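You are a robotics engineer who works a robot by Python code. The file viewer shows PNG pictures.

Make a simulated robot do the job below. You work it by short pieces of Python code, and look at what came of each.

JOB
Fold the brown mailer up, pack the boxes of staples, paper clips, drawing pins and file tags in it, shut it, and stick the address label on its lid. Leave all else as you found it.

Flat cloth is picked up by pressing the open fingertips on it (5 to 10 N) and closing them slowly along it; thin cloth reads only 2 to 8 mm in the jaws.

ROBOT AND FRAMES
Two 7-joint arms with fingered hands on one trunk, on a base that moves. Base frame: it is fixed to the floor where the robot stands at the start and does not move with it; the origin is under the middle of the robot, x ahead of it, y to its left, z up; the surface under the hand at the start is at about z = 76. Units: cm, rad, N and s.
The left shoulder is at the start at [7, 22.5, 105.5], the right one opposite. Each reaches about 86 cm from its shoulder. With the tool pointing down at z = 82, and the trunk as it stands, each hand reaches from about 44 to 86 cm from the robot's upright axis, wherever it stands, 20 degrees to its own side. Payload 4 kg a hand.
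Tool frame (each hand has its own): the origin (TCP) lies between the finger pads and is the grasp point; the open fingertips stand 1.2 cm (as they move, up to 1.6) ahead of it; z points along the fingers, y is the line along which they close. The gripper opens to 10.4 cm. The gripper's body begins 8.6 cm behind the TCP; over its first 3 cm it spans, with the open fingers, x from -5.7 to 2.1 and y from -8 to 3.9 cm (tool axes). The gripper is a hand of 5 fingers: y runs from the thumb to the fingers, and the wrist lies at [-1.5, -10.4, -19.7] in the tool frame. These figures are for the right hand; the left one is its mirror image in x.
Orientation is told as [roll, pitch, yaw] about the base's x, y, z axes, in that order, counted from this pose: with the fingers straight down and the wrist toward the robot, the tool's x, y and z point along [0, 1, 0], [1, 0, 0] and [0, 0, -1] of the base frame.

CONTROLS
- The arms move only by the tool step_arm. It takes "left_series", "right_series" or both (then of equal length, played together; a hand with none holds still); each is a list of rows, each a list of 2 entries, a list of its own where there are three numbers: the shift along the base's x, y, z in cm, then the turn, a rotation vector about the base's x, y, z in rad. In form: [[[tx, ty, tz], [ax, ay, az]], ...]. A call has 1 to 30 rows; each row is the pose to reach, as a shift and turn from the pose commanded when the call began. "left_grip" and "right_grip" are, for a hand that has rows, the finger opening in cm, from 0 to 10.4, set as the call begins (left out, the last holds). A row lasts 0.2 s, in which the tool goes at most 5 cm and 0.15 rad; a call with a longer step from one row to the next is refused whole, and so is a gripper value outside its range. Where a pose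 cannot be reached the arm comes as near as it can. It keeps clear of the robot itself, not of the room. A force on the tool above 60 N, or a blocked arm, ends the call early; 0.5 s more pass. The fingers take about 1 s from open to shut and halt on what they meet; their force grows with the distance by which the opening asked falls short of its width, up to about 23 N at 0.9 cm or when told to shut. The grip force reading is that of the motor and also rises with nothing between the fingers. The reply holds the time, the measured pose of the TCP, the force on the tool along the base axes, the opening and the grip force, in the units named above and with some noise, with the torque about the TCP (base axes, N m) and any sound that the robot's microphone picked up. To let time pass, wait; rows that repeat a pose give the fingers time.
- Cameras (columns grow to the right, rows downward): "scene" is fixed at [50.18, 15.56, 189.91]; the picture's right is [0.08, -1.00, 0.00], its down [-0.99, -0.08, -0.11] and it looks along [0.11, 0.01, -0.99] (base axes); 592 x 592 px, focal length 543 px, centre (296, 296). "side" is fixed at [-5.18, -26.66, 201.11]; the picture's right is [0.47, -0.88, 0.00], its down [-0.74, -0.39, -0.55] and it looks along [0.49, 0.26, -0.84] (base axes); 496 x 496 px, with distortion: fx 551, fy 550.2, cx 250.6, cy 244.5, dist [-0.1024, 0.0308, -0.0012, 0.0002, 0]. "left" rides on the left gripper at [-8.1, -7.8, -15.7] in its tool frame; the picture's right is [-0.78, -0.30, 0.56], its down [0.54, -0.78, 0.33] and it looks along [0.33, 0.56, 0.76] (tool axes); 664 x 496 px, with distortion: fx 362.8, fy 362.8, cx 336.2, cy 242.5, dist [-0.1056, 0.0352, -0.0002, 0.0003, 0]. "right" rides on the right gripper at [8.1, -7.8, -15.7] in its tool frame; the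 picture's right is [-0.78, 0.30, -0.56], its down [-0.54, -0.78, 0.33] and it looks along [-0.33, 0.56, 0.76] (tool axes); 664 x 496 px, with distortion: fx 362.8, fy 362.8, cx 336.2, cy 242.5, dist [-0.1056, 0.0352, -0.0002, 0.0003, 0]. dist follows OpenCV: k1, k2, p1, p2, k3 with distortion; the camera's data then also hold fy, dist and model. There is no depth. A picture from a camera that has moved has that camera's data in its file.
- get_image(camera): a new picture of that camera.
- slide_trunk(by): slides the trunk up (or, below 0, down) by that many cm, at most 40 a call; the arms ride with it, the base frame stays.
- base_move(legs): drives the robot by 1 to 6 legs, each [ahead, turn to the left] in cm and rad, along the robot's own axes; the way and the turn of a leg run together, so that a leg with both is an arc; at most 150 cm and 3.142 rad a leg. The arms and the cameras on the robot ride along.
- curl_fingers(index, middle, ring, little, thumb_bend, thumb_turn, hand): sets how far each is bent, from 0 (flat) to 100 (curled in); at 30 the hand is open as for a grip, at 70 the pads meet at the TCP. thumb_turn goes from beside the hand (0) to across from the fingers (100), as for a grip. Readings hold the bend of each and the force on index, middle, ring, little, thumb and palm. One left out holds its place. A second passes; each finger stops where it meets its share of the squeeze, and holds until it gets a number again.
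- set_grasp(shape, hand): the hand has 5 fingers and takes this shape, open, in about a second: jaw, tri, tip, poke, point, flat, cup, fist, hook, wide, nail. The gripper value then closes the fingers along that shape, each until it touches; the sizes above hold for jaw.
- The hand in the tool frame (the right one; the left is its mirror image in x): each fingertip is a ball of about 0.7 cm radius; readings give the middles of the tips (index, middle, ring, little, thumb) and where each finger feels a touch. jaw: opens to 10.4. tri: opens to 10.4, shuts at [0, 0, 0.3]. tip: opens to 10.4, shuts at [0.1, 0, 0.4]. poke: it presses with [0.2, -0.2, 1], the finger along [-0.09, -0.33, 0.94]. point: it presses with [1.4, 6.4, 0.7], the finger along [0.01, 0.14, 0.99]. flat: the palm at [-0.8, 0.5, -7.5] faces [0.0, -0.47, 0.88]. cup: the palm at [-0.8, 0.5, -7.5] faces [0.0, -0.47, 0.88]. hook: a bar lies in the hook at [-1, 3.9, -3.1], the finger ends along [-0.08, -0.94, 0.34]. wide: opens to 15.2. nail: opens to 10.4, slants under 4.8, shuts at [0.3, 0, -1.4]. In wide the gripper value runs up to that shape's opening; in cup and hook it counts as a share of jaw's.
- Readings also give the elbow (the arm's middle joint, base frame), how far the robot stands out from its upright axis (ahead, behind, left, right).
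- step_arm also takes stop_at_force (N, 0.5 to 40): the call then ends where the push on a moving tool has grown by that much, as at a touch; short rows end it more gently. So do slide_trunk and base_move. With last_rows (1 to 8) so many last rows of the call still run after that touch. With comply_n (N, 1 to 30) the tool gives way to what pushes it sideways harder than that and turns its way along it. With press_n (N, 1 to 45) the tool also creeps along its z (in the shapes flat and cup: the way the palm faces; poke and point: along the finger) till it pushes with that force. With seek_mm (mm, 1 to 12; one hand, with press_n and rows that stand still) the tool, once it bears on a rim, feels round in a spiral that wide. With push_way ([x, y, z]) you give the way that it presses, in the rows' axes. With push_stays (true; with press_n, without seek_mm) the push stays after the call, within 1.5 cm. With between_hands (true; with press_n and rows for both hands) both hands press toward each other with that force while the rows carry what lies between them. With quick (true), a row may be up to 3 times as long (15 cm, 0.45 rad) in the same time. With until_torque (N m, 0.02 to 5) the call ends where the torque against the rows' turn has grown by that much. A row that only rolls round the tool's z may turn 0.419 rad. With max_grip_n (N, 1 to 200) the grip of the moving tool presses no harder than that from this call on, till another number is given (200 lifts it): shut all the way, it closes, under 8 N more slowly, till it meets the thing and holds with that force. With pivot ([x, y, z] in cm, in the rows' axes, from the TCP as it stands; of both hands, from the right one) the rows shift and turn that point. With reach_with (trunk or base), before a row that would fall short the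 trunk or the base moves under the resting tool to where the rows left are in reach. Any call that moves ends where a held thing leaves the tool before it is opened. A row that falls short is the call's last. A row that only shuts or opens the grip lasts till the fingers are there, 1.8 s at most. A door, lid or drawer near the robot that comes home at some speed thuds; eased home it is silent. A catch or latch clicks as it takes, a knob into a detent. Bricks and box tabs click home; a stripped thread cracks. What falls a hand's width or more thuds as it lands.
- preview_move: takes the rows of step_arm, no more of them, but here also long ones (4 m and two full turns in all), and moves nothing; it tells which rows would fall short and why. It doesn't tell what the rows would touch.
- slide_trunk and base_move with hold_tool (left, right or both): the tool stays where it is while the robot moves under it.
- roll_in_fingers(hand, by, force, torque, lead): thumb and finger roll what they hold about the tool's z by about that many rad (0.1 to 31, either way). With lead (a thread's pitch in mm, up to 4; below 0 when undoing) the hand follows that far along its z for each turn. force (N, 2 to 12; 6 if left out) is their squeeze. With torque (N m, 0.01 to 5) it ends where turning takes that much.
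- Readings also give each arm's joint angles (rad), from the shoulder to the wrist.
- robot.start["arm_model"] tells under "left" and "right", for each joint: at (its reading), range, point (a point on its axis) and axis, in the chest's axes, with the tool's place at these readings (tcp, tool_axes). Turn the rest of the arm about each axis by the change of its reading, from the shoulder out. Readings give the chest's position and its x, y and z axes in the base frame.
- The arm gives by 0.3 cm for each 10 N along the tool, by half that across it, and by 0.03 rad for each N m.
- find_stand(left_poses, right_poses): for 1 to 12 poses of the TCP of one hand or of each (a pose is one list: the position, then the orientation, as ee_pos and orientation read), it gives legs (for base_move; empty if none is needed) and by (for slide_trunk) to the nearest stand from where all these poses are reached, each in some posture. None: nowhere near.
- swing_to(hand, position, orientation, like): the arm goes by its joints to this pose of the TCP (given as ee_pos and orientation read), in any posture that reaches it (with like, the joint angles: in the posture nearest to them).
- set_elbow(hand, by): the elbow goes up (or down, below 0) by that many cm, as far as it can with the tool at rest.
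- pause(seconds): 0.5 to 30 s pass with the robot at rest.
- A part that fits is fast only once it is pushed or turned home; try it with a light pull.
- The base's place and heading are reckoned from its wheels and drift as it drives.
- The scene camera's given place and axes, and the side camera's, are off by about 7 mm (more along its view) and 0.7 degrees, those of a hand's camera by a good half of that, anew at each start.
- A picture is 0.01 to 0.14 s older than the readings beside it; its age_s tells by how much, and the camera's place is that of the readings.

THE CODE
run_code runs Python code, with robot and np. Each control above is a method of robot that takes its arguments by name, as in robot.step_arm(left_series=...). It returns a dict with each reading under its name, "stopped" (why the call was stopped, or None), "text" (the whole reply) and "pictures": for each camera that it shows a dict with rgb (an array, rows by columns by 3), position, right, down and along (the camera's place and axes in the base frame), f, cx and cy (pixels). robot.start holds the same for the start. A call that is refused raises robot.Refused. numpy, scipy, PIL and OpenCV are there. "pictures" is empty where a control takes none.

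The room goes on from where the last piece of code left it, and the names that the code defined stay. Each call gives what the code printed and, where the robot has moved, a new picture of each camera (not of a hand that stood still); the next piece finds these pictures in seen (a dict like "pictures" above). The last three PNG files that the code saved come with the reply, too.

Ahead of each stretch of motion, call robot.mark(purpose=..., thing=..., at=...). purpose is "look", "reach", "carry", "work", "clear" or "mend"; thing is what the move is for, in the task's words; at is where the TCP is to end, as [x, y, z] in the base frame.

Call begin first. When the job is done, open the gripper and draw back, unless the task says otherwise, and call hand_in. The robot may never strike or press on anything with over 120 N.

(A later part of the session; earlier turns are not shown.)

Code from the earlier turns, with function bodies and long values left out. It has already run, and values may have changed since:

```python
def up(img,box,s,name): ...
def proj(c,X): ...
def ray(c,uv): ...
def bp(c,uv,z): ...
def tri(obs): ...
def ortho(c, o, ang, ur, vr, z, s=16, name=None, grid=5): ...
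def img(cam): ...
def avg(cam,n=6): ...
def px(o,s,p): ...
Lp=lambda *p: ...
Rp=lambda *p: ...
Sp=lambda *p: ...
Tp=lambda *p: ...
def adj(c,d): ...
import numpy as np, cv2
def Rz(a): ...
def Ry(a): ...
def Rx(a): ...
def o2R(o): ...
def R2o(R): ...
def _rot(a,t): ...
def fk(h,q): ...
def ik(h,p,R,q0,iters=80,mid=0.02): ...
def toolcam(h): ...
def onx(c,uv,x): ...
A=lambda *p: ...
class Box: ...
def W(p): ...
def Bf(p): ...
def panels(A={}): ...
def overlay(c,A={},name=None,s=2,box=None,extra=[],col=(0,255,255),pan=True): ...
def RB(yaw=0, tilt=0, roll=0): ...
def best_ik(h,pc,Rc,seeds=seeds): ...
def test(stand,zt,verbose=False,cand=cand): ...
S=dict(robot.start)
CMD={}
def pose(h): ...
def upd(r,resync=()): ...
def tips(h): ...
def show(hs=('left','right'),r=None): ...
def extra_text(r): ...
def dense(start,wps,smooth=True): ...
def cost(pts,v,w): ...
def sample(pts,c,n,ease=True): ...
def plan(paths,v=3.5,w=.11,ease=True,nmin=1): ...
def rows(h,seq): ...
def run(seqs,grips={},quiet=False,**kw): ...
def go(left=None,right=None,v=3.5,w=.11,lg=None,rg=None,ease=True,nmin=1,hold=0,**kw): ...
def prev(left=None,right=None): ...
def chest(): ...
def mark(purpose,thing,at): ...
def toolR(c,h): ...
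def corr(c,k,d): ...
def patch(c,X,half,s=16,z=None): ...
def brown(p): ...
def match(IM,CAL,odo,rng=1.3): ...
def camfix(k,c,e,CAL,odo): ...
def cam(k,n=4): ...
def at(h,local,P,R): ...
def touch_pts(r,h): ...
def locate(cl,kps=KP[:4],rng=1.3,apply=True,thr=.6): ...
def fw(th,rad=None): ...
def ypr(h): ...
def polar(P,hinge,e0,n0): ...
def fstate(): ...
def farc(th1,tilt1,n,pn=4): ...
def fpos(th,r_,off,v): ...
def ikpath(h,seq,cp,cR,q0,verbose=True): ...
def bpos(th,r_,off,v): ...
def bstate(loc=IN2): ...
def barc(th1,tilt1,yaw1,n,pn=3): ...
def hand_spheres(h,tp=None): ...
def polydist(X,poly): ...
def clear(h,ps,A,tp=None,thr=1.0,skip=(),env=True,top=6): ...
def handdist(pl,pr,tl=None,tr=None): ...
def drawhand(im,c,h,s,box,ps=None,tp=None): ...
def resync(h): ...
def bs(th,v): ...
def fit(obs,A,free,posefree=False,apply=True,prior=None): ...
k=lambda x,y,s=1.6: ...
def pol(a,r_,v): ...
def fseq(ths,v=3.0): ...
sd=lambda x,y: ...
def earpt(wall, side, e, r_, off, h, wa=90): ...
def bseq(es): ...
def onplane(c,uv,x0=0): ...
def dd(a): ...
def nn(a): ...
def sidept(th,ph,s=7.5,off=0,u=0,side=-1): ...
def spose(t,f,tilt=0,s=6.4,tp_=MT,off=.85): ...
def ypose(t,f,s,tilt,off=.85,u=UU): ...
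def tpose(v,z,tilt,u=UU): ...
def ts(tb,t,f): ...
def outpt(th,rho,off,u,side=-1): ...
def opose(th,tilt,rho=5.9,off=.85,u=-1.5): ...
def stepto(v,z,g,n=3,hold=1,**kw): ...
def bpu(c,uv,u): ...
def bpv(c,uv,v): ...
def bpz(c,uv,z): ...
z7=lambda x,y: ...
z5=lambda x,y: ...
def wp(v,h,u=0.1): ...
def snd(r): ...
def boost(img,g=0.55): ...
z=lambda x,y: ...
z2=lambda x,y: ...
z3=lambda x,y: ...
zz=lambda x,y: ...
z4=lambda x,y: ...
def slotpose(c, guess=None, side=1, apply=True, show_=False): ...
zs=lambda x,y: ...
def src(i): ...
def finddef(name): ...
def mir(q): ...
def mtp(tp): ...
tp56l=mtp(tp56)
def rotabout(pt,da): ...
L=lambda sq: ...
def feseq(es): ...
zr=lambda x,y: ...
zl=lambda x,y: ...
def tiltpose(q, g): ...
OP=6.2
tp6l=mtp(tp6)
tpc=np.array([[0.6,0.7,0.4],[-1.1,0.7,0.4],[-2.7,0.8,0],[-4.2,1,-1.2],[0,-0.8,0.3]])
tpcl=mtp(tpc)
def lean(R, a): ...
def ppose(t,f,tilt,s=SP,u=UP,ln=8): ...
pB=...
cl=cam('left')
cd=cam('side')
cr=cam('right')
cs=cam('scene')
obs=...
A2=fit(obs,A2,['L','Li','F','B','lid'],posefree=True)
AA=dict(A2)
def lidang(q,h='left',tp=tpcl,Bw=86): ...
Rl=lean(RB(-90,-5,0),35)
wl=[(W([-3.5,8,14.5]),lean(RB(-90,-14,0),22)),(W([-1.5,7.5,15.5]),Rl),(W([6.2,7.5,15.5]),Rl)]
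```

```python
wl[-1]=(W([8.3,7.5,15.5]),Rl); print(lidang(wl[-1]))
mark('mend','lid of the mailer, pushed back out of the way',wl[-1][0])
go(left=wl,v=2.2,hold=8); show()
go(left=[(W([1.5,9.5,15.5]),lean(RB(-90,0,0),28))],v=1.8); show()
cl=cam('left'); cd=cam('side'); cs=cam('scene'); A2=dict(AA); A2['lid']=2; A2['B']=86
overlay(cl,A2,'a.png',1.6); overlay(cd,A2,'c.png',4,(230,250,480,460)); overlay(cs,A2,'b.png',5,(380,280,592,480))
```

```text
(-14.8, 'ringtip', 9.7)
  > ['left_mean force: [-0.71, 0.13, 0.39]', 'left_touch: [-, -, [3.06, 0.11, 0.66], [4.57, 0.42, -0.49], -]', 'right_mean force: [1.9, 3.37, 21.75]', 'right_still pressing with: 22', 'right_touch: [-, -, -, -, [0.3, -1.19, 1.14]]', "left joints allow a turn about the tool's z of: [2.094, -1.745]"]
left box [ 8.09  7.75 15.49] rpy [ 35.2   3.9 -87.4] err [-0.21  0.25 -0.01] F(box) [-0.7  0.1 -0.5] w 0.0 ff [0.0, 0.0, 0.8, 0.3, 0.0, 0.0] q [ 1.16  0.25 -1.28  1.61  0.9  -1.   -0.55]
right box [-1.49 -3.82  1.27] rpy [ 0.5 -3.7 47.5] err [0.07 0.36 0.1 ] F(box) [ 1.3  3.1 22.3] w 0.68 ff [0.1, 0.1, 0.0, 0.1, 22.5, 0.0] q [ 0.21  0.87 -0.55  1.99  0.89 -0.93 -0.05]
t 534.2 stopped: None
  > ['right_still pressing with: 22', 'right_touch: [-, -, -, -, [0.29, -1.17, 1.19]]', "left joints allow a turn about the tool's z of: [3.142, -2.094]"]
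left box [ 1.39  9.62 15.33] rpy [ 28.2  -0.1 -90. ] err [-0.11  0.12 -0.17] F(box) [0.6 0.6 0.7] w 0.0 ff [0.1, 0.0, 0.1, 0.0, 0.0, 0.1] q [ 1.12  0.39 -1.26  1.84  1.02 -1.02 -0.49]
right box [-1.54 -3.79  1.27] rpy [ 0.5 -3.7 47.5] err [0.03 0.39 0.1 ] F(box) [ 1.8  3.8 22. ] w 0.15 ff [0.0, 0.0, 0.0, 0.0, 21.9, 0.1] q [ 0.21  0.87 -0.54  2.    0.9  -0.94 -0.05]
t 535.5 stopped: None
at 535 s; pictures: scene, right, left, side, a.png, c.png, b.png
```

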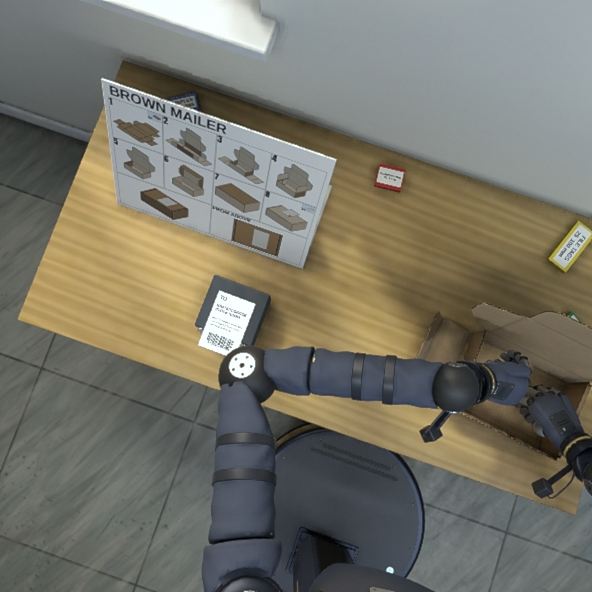

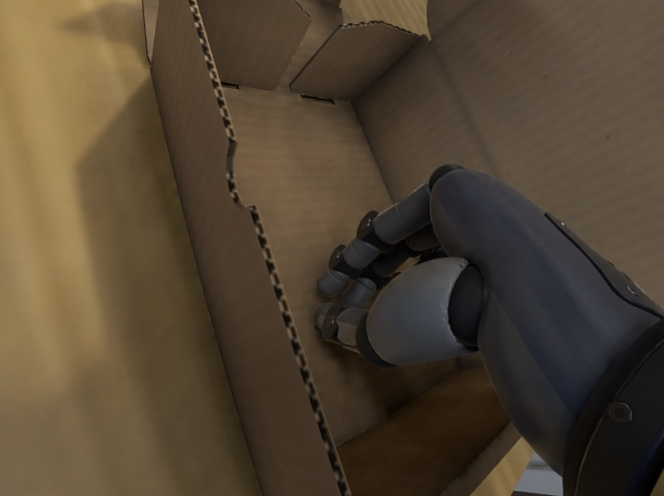

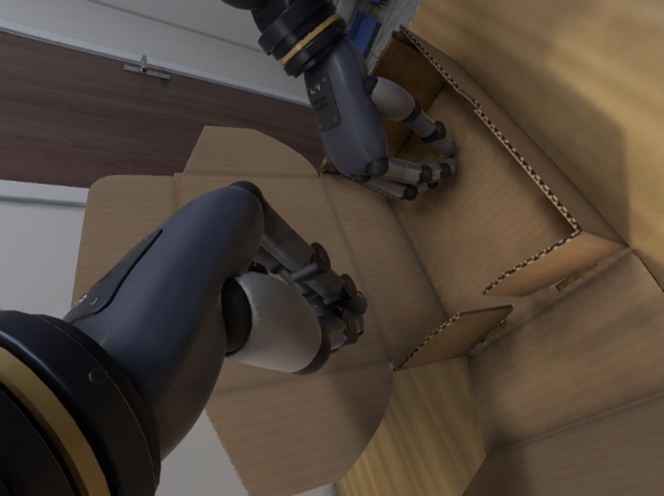

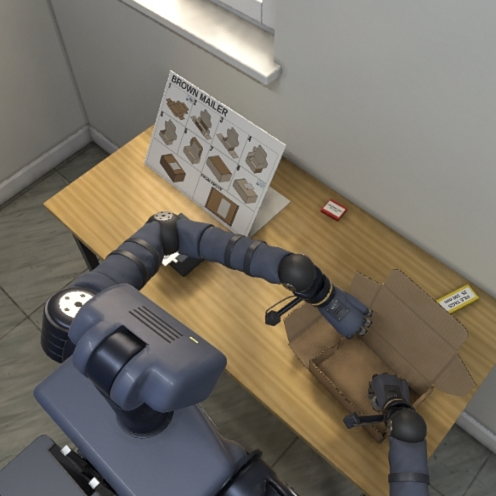

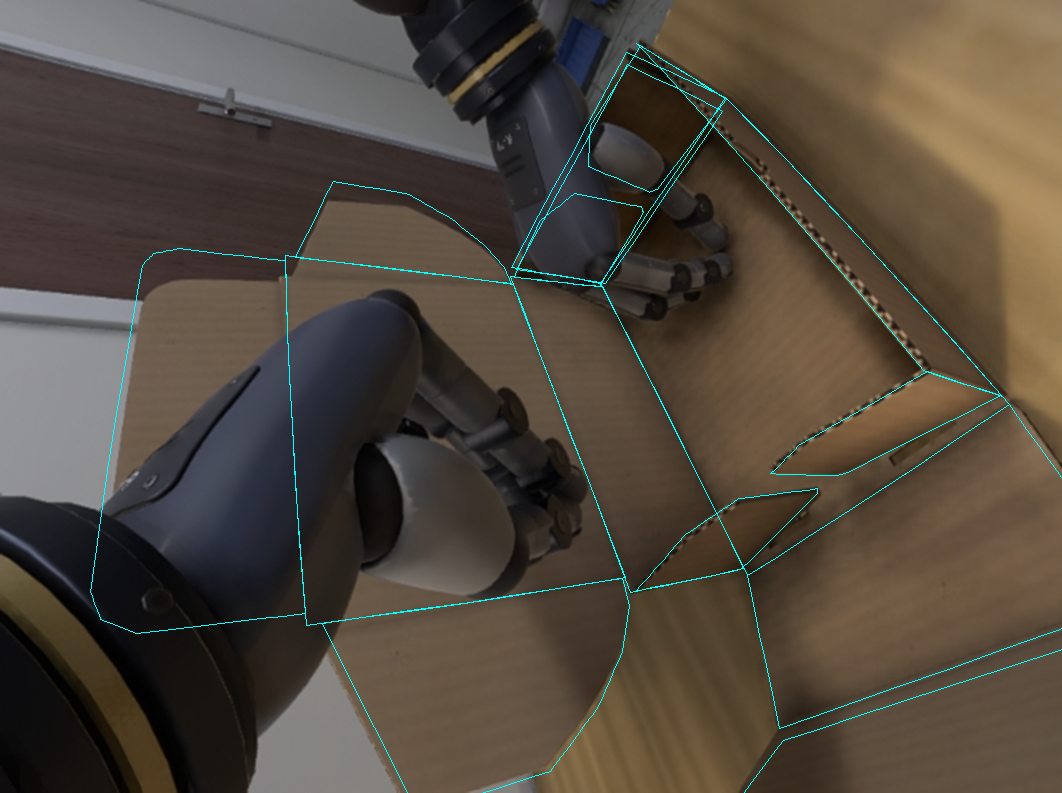

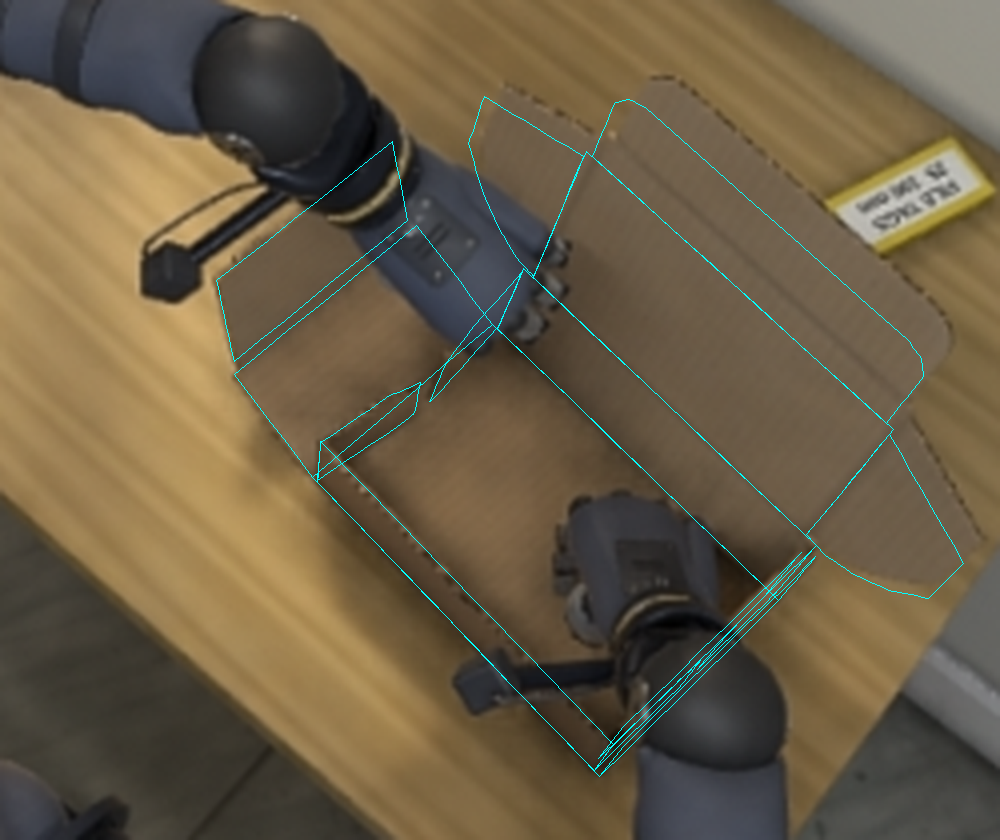

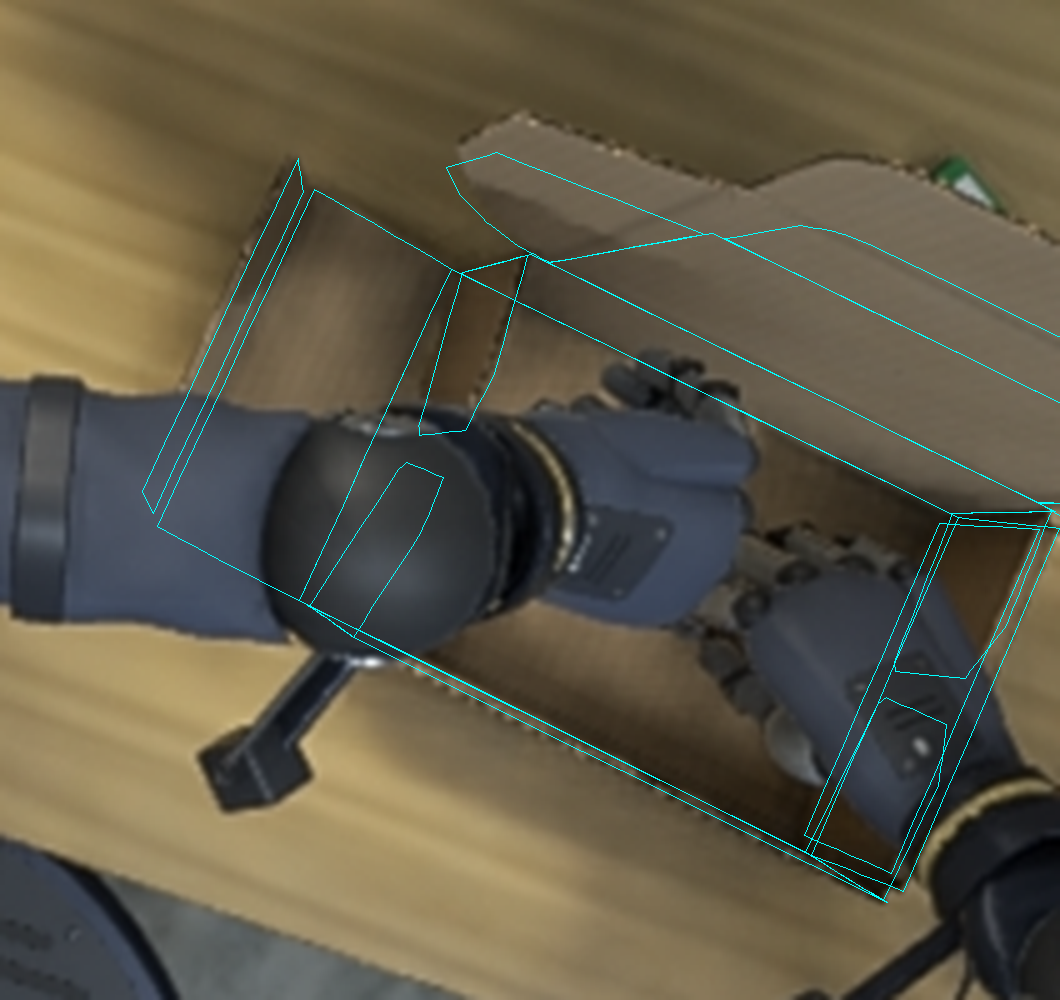

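```python
AA.update(lid=-5,B=86,FL=98,BL=98)
UU=-2.5; TT=np.array([0.0,-3.8,0.35])
ps1=[(20.5,52,3.0,38),(21.5,57,2.97,38),(24,63,2.92,38),(28,68,2.85,37),(34,72,2.75,35.5),(41,75,2.65,33.5),(49,77,2.55,31),(57,79,2.45,28.5),(65,80,2.37,26),(72,81,2.3,23.5),(78,82,2.23,21),(82,82,2.2,19.5),(84,82,2.18,19)]
w1=[mir(tpose(-19,14.5,14,-1)),mir(tpose(-24.3,12,30,UU)),mir(tpose(-24.8,8,38,UU)),mir(tpose(-23.3,5.7,38,UU)),mir(ypose(20.5,52,3.0,38,off=1.3,u=UU))]
clear('left',dense(CMD['left'],w1),AA,tp=tp6l,thr=1.0); clear('left',dense(CMD['left'],w1[:2]),AA,tp=tpcl,thr=1.0)
for q in ps1[::3]:
    A3=dict(AA); A3['L'],A3['Li']=q[:2]; print(q,handdist(mir(ypose(*q,u=UU)),pose('right'),tp6l,tpc)[0],end=' '); clear('left',[mir(ypose(*q,u=UU))],A3,tp=tp6l,thr=1.0)
r=prev(w1+[mir(ypose(*q,u=UU)) for q in ps1[::3]],None); assert 'every row' in r['text']
mark('reach','left side wall of the mailer',w1[-1][0])
go(left=w1,lg=OP,v=3,max_grip_n=200); show()
mark('work','left side wall of the mailer: raise it',mir(ypose(90,83,2.1,17,u=UU))[0])
r=run({'left':[mir(ypose(*q,u=UU)) for q in ps1]}); show()
cl=cam('left'); cd=cam('side'); cr=cam('right'); A2=dict(AA); A2['L']=84; A2['Li']=82
overlay(cl,A2,'a.png',1.6); overlay(cd,A2,'c.png',4,(230,250,480,460)); overlay(cr,A2,'b.png',1.6)
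```

```text
left [(0.4, 'thumbtip', 'Li', '@290')]
left []
(20.5, 52, 3.0, 38) 14.4 left [(-0.0, 'thumbtip', 'Li', '@0')]
(28, 68, 2.85, 37) 12.7 left [(-0.1, 'thumbtip', 'Li', '@0')]
(49, 77, 2.55, 31) 9.3 left [(-0.1, 'thumbtip', 'Li', '@0')]
(72, 81, 2.3, 23.5) 5.2 left [(-0.2, 'thumbtip', 'Li', '@0')]
(84, 82, 2.18, 19) 3.0 left [(-0.2, 'thumbtip', 'Li', '@0')]
preview: every row is in reach
left fingertips at the last pose, as now bent (base frame): [[45.4, -22.9, 87.0], [47.0, -23.6, 87.1], [48.5, -24.3, 87.5], [49.9, -24.7, 88.6], [46.3, -22.4, 86.8]]
  > ['right_still pressing with: 22', 'right_touch: [-, -, -, -, [0.41, -1.17, 1.1]]', "left joints allow a turn about the tool's z of: [2.094, -0.698]"]
left box [-2.52 18.83  8.19] rpy [ -0.1 -38.  -90.2] err [-0.02  0.07  0.  ] F(box) [-0.2 -0.1 -0.1] w 6.06 ff [0.0, 0.1, 0.1, 0.1, 0.0, 0.0] q [ 0.65  0.56 -0.84  1.44  2.1  -1.12 -1.44]
right box [-1.61 -4.04  1.23] rpy [ 0.5 -3.7 47.5] err [-0.04  0.13  0.06] F(box) [ 1.   2.2 22.8] w 0.61 ff [0.0, 0.1, 0.0, 0.1, 22.6, 0.0] q [ 0.21  0.87 -0.54  1.99  0.9  -0.93 -0.06]
t 538.2 stopped: None
  > ['left_touch: [-, -, -, -, [-0.39, -4.22, 1.07]]', 'right_still pressing with: 22', 'right_touch: [-, -, -, -, [0.27, -1.22, 1.26]]', "left joints allow a turn about the tool's z of: [2.443, -3.316]"]
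left box [-2.54  6.5  11.1 ] rpy [  0.  -18.8 -90.2] err [-0.04 -0.22  0.05] F(box) [-0.1  0.4  0.8] w 6.07 ff [0.0, 0.1, 0.1, 0.0, 1.5, 0.0] q [ 0.97  0.36 -1.18  1.57  1.66 -0.95 -0.81]
right box [-1.65 -4.02  1.28] rpy [ 0.5 -3.7 47.5] err [-0.09  0.16  0.11] F(box) [ 0.9  2.8 20.8] w 0.45 ff [0.0, 0.0, 0.0, 0.1, 21.5, 0.0] q [ 0.21  0.87 -0.54  2.    0.89 -0.94 -0.05]
t 541.3 stopped: None
at 541 s; pictures: scene, right, left, side, a.png, c.png, b.png
```

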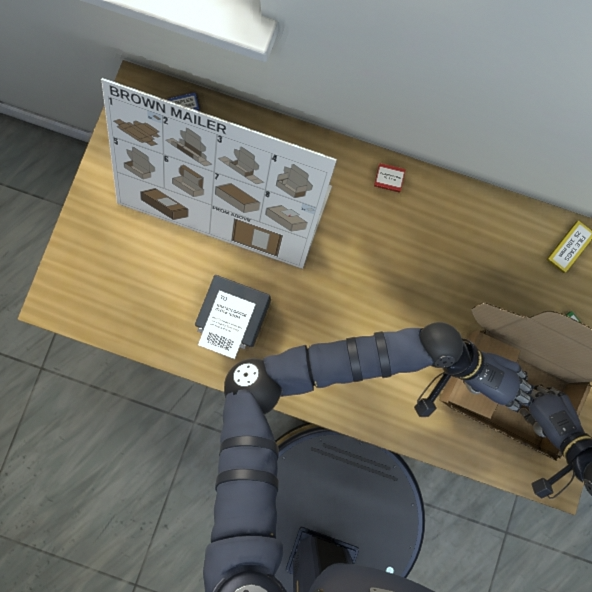

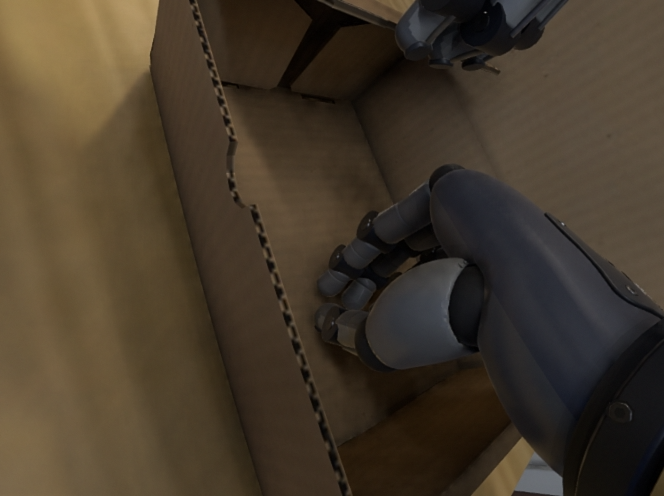

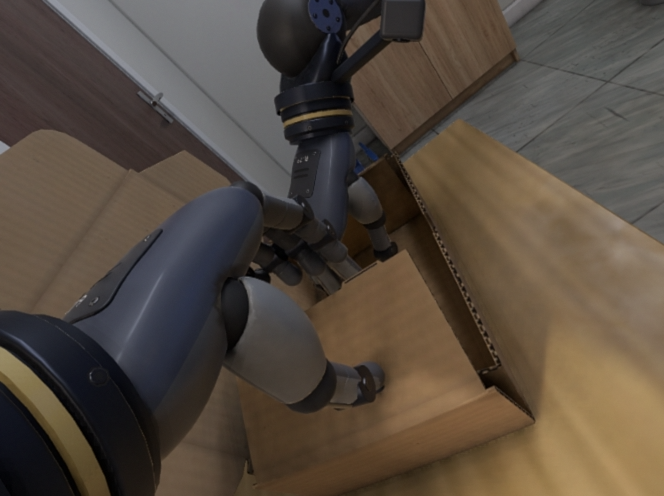

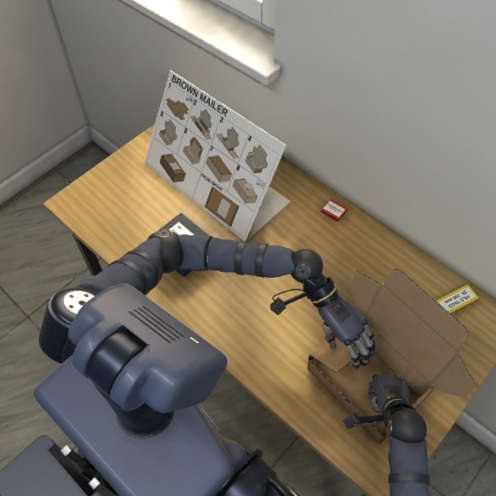

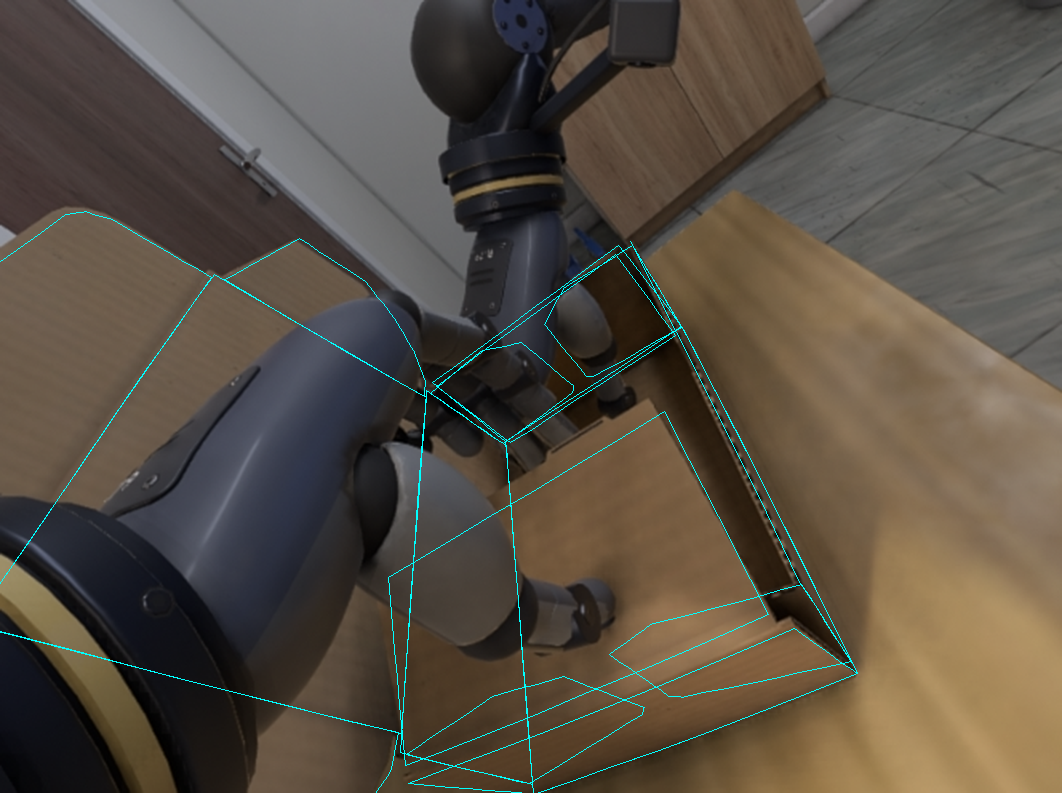

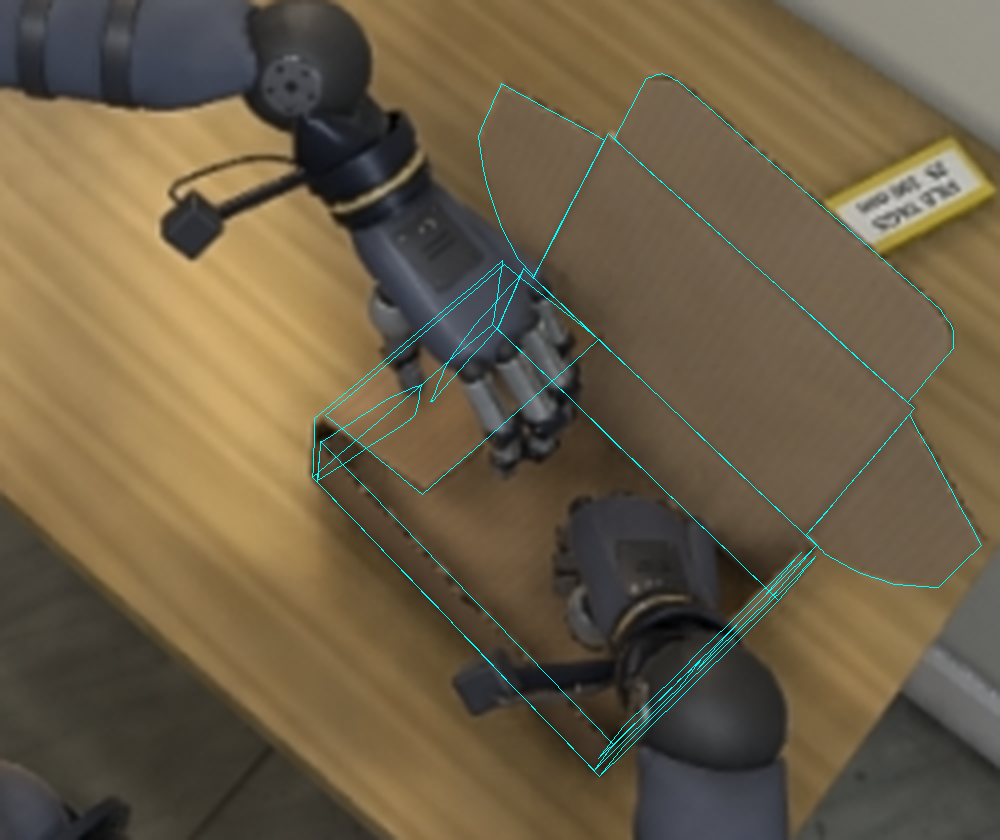

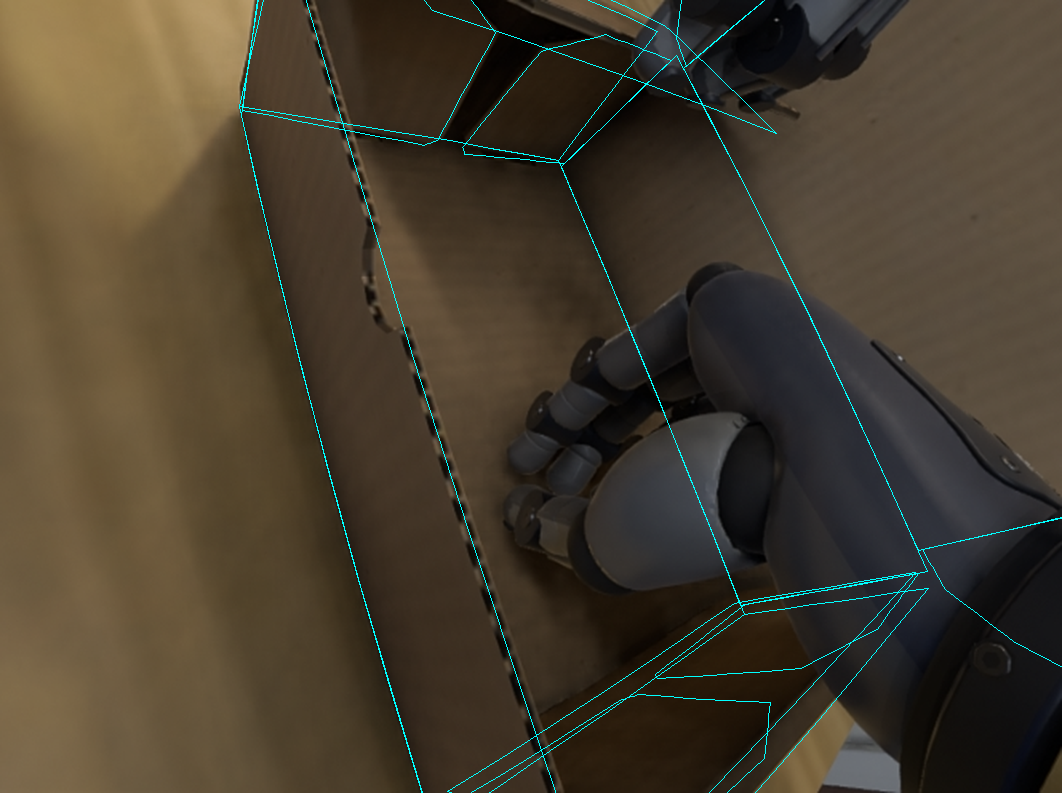

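```python
run({'left':[mir(ypose(*q,u=UU)) for q in [(85.5,82,2.18,18.5),(87,82.5,2.18,18),(88,83,2.18,18)]]},stop_at_force=4); show()
r=upd(robot.pause(seconds=9)); show()
back=[(86,81,2.2,20),(82,78,2.25,23),(76,73,2.3,28),(70,68,2.35,33),(64,63,2.4,38),(58,58,2.45,43),(53,54,2.5,47),(49,51,2.5,50),(45,48,2.5,52)]
run({'left':[mir(ypose(*q,u=UU)) for q in back]}); show()
cl=cam('left'); cd=cam('side'); cs=cam('scene'); A2=dict(AA); A2['L']=50; A2['Li']=52
overlay(cl,A2,'a.png',1.6); overlay(cd,A2,'c.png',4,(230,250,480,460)); overlay(cs,A2,'b.png',5,(380,280,592,480))
```

```text
> ['left_touch: [-, -, -, -, [-0.39, -4.26, 1.22]]', 'right_still pressing with: 22', 'right_touch: [-, -, -, -, [0.45, -1.2, 1.03]]', "left joints allow a turn about the tool's z of: [2.443, -2.269]"]
left box [-2.64  6.01 10.77] rpy [ -0.1 -17.9 -90.3] err [-0.14  0.01 -0.05] F(box) [-0.   0.9  3.1] w 6.16 ff [0.0, 0.1, 0.0, 0.0, 2.6, 0.0] q [ 0.98  0.34 -1.19  1.56  1.64 -0.95 -0.79]
right box [-1.59 -4.03  1.19] rpy [ 0.5 -3.7 47.5] err [-0.03  0.15  0.02] F(box) [ 0.6  3.6 22.4] w 0.8 ff [0.0, 0.0, 0.0, 0.0, 21.7, 0.0] q [ 0.21  0.87 -0.54  1.99  0.9  -0.93 -0.06]
t 542.4 stopped: None
left box [-2.62  6.01 10.75] rpy [ -0.2 -17.9 -90.3] err [-0.12  0.02 -0.07] F(box) [-0.8  0.9  1.9] w 6.16 ff [0.0, 0.0, 0.0, 0.0, 2.0, 0.0] q [ 0.98  0.34 -1.19  1.56  1.64 -0.95 -0.79]
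right box [-1.63 -4.05  1.26] rpy [ 0.5 -3.7 47.5] err [-0.06  0.13  0.09] F(box) [ 2.6  2.7 22. ] w 0.51 ff [0.1, 0.0, 0.0, 0.1, 21.7, 0.1] q [ 0.21  0.87 -0.54  1.99  0.9  -0.93 -0.05]
t 551.4 stopped: None
  > ['right_still pressing with: 22', 'right_touch: [-, -, -, -, [0.41, -1.28, 1.23]]', "left joints allow a turn about the tool's z of: [1.92, -0.873]"]
left box [-2.52 16.21 11.6 ] rpy [  0.3 -52.3 -90.1] err [-0.02  0.16 -0.15] F(box) [-0.6 -0.8 -0.9] w 6.08 ff [0.1, 0.0, 0.1, 0.0, 0.1, 0.0] q [ 0.58  0.48 -0.75  1.4   2.26 -1.14 -1.55]
right box [-1.63 -4.02  1.26] rpy [ 0.5 -3.7 47.5] err [-0.06  0.16  0.09] F(box) [ 1.1  3.8 22.2] w 0.51 ff [0.0, 0.0, 0.1, 0.0, 22.2, 0.0] q [ 0.21  0.87 -0.54  1.99  0.9  -0.93 -0.05]
t 553.6 stopped: None
at 554 s; pictures: scene, left, side, a.png, c.png, b.png
```

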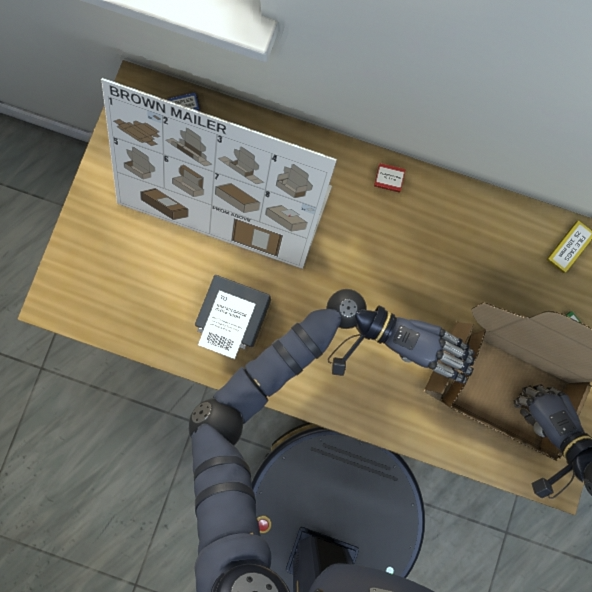

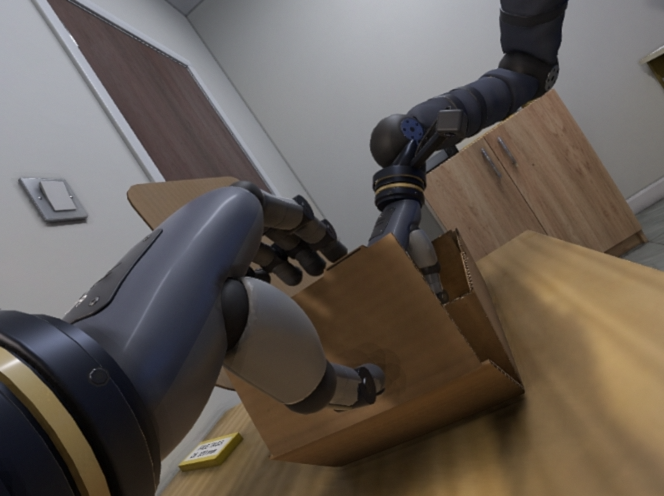

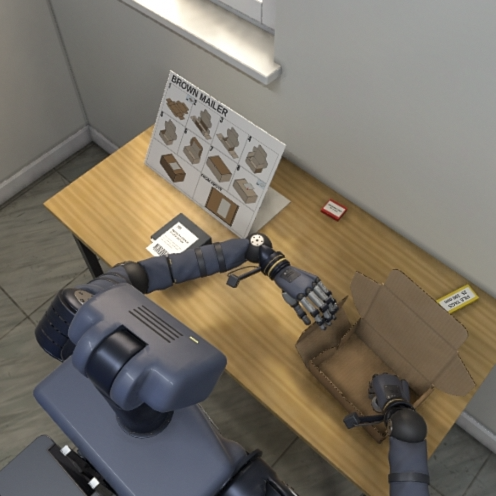

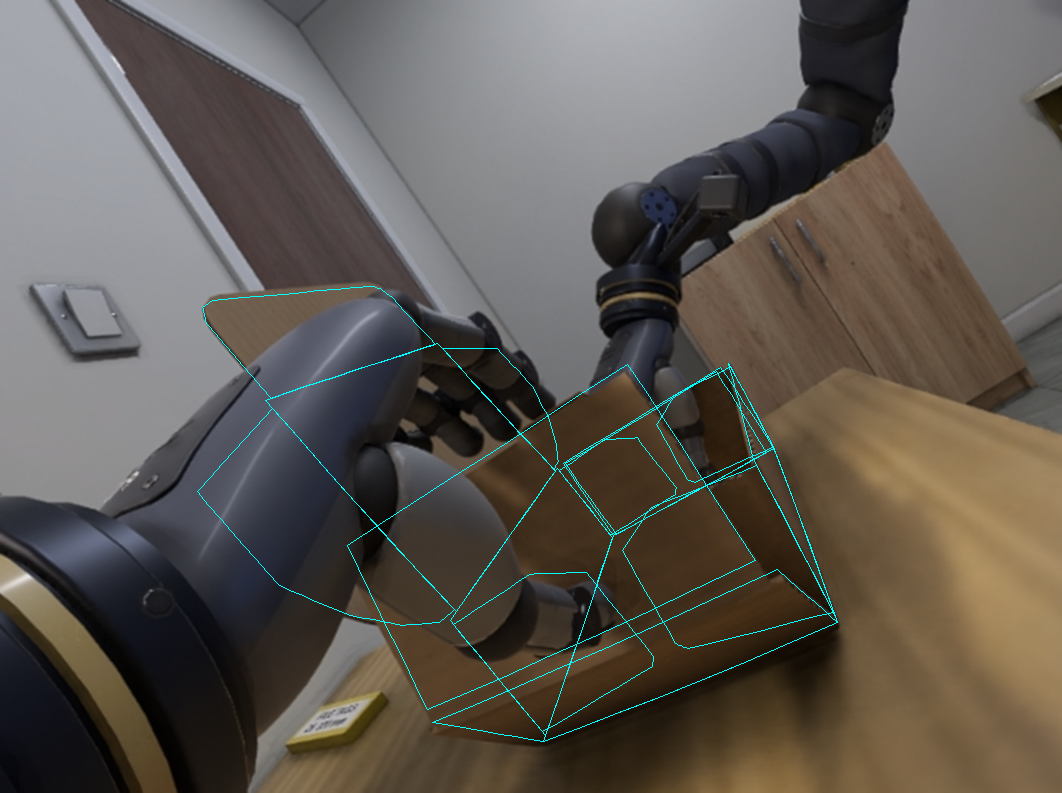

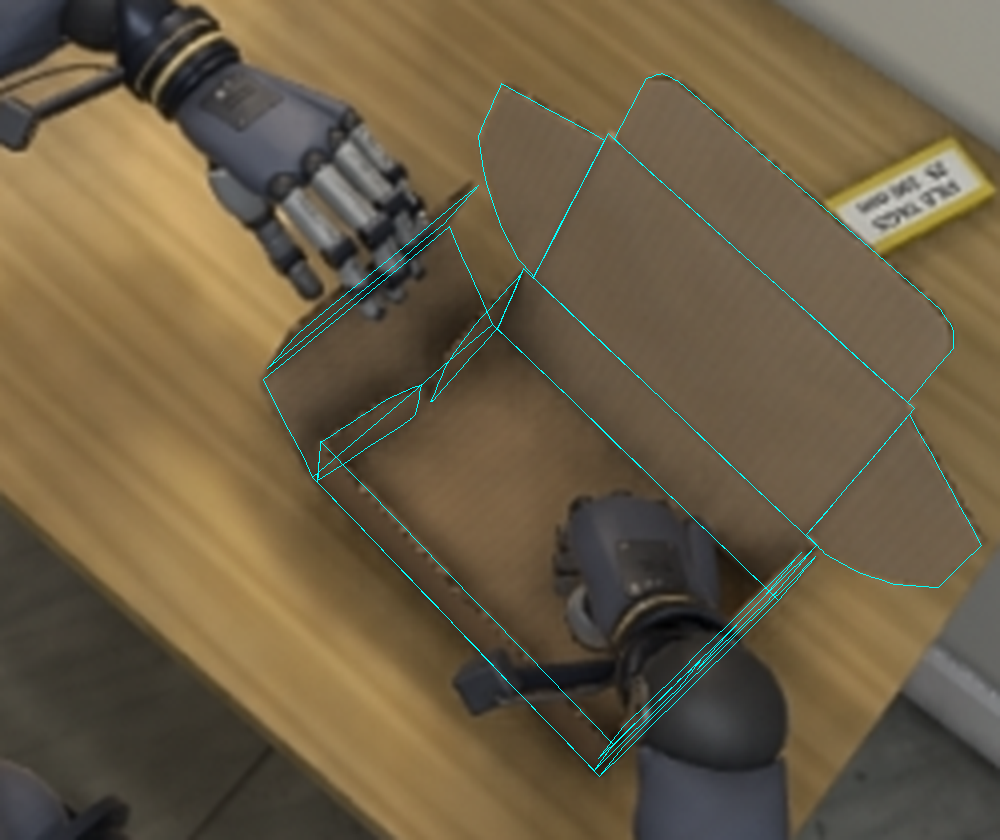

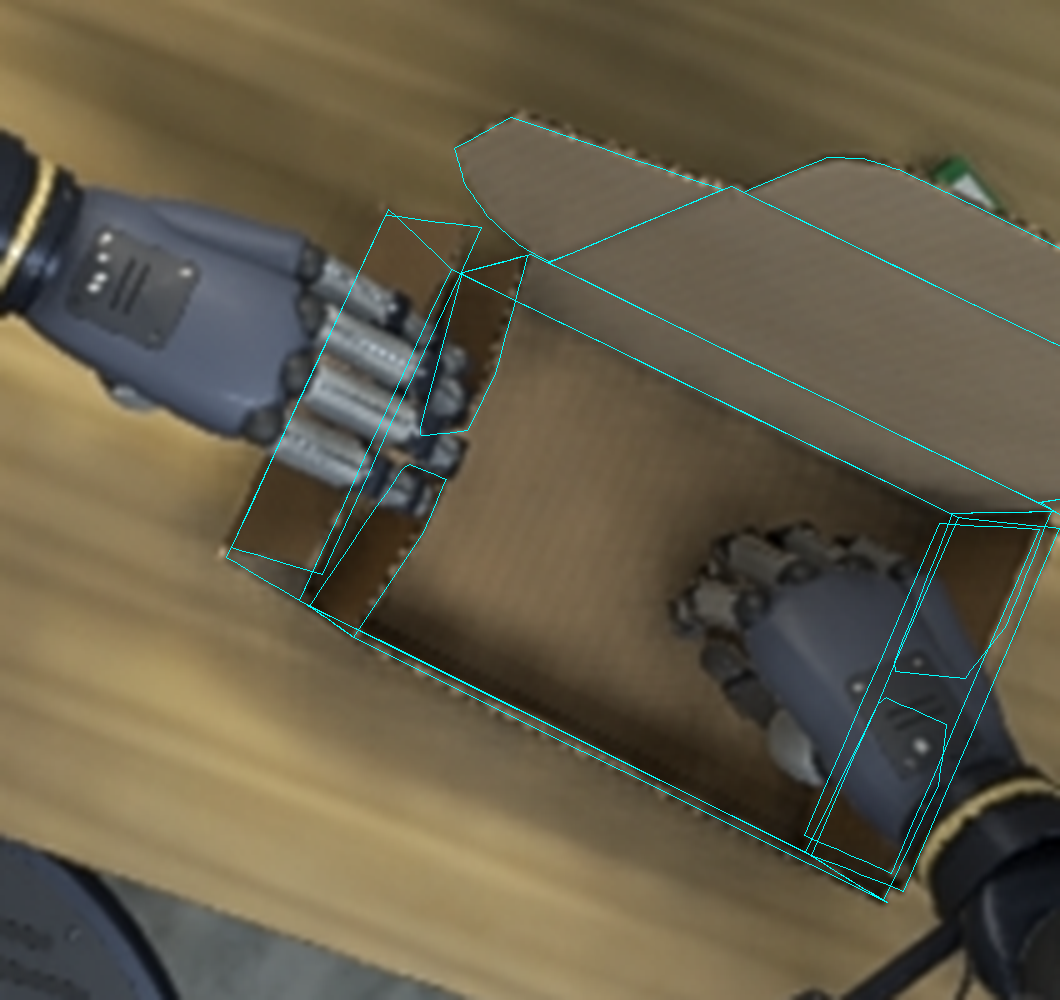

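```python
AA.update(L=49,Li=51); U2=-1.5
TT=np.array([0.0,-3.5,0.4]); FT=np.array([-0.25,3.5,0.38])
w1=[mir(tpose(v,z,ti,U2)) for v,z,ti in [(-20.3,9.8,59),(-21.9,9.2,66),(-21.6,6.8,69),(-20.2,5.6,70)]]
clear('left',dense(CMD['left'],w1[:2]),AA,tp=tp6l,thr=1.2); clear('left',dense(w1[0],w1[1:]),AA,tp=tp56l,thr=2.5)
seq=[mir(tpose(v,z,ti,U2)) for v,z,ti in [(-19.6,5.45,70),(-18.8,5.25,70),(-17.9,5.0,70),(-16.9,4.8,70),(-16.0,4.6,69.5)]]
seq+=[mir(opose(t,ti,rho,u=U2)) for t,ti,rho in [(59,69,5.85),(64,68,5.75),(69,66.5,5.65),(75,64,5.6),(80,62,5.6),(84,60,5.6),(87,59,5.6),(89,58,5.6)]]
clear('left',seq,{},tp=tp56l,thr=2.5,skip=tuple(panels({}).keys()))
r=prev(w1+seq,None); assert 'every row' in r['text']
mark('reach','left side wall of the mailer',w1[-1][0])
go(left=w1,lg=5.6,v=2.2)
mark('work','left side wall of the mailer',W([U2,11.3,3]))
run({'left':seq}); show(); print(S['left_fingertips'],[np.round(Bf(t),1) for t in tips('left')])
cl=cam('left'); cd=cam('side'); cs=cam('scene'); A2=dict(AA); A2['L']=89; A2['Li']=55
overlay(cl,A2,'a.png',1.6); overlay(cd,A2,'c.png',4,(230,250,480,460)); overlay(cs,A2,'b.png',5,(380,280,592,480))
```

```text
left [(0.6, 'thumbtip', 'Li', '@0'), (0.7, 'indextip', 'Li', '@15'), (0.8, 'middletip', 'Li', '@18'), (0.9, 'ringtip', 'Li', '@10'), (1.2, 'littletip', 'Li', '@4')]
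left [(1.0, 'indextip', 'Li', '@73'), (1.0, 'middletip', 'Li', '@73'), (1.4, 'ringtip', 'Li', '@73'), (2.1, 'wrist', 'table', '@73'), (2.5, 'thumbtip', 'Li', '@73')]
left [(1.3, 'wrist', 'table', '@4')]
preview: every row is in reach
left fingertips at the last pose, as now bent (base frame): [[47.2, -21.2, 87.9], [48.8, -21.8, 87.9], [50.4, -22.1, 88.2], [52.1, -21.8, 89.0], [49.3, -17.5, 81.4]]
  > ['right_still pressing with: 22', 'right_touch: [-, -, -, -, [0.37, -1.23, 1.22]]', "left joints allow a turn about the tool's z of: [1.396, -2.618]"]
  > ['left_touch: [-, -, -, -, [0.02, -3.08, 0.79]]', 'right_still pressing with: 22', 'right_touch: [-, -, -, -, [0.41, -1.16, 1.19]]', "left joints allow a turn about the tool's z of: [1.745, -1.745]"]
left box [-1.59 11.27  8.62] rpy [  0.3 -57.9 -90.5] err [-0.09  0.14 -0.04] F(box) [-0.7  1.2 -0.5] w 5.28 ff [0.1, 0.0, 0.0, 0.0, 1.4, 0.0] q [ 0.56  0.31 -0.76  1.22  2.29 -1.17 -1.69]
right box [-1.62 -4.04  1.27] rpy [ 0.5 -3.7 47.5] err [-0.06  0.14  0.1 ] F(box) [ 1.7  3.5 22.6] w 0.49 ff [0.0, 0.0, 0.1, 0.0, 22.4, 0.0] q [ 0.21  0.87 -0.54  2.    0.9  -0.93 -0.05]
t 558.8 stopped: None
[[-0.5, 3.19, 0.38], [1.07, 3.43, 0.46], [2.71, 3.03, 0.01], [4.19, 3.18, -1.21], [0.06, -3.4, 0.34]] [array([-2.1,  9.3, 11.1]), array([-0.5,  9.1, 11.3]), array([ 1.1,  9.6, 11.2]), array([ 2.6, 10.6, 12. ]), array([-1.5, 12.8,  5.6])]
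at 559 s; pictures: scene, left, side, a.png, c.png, b.png
```

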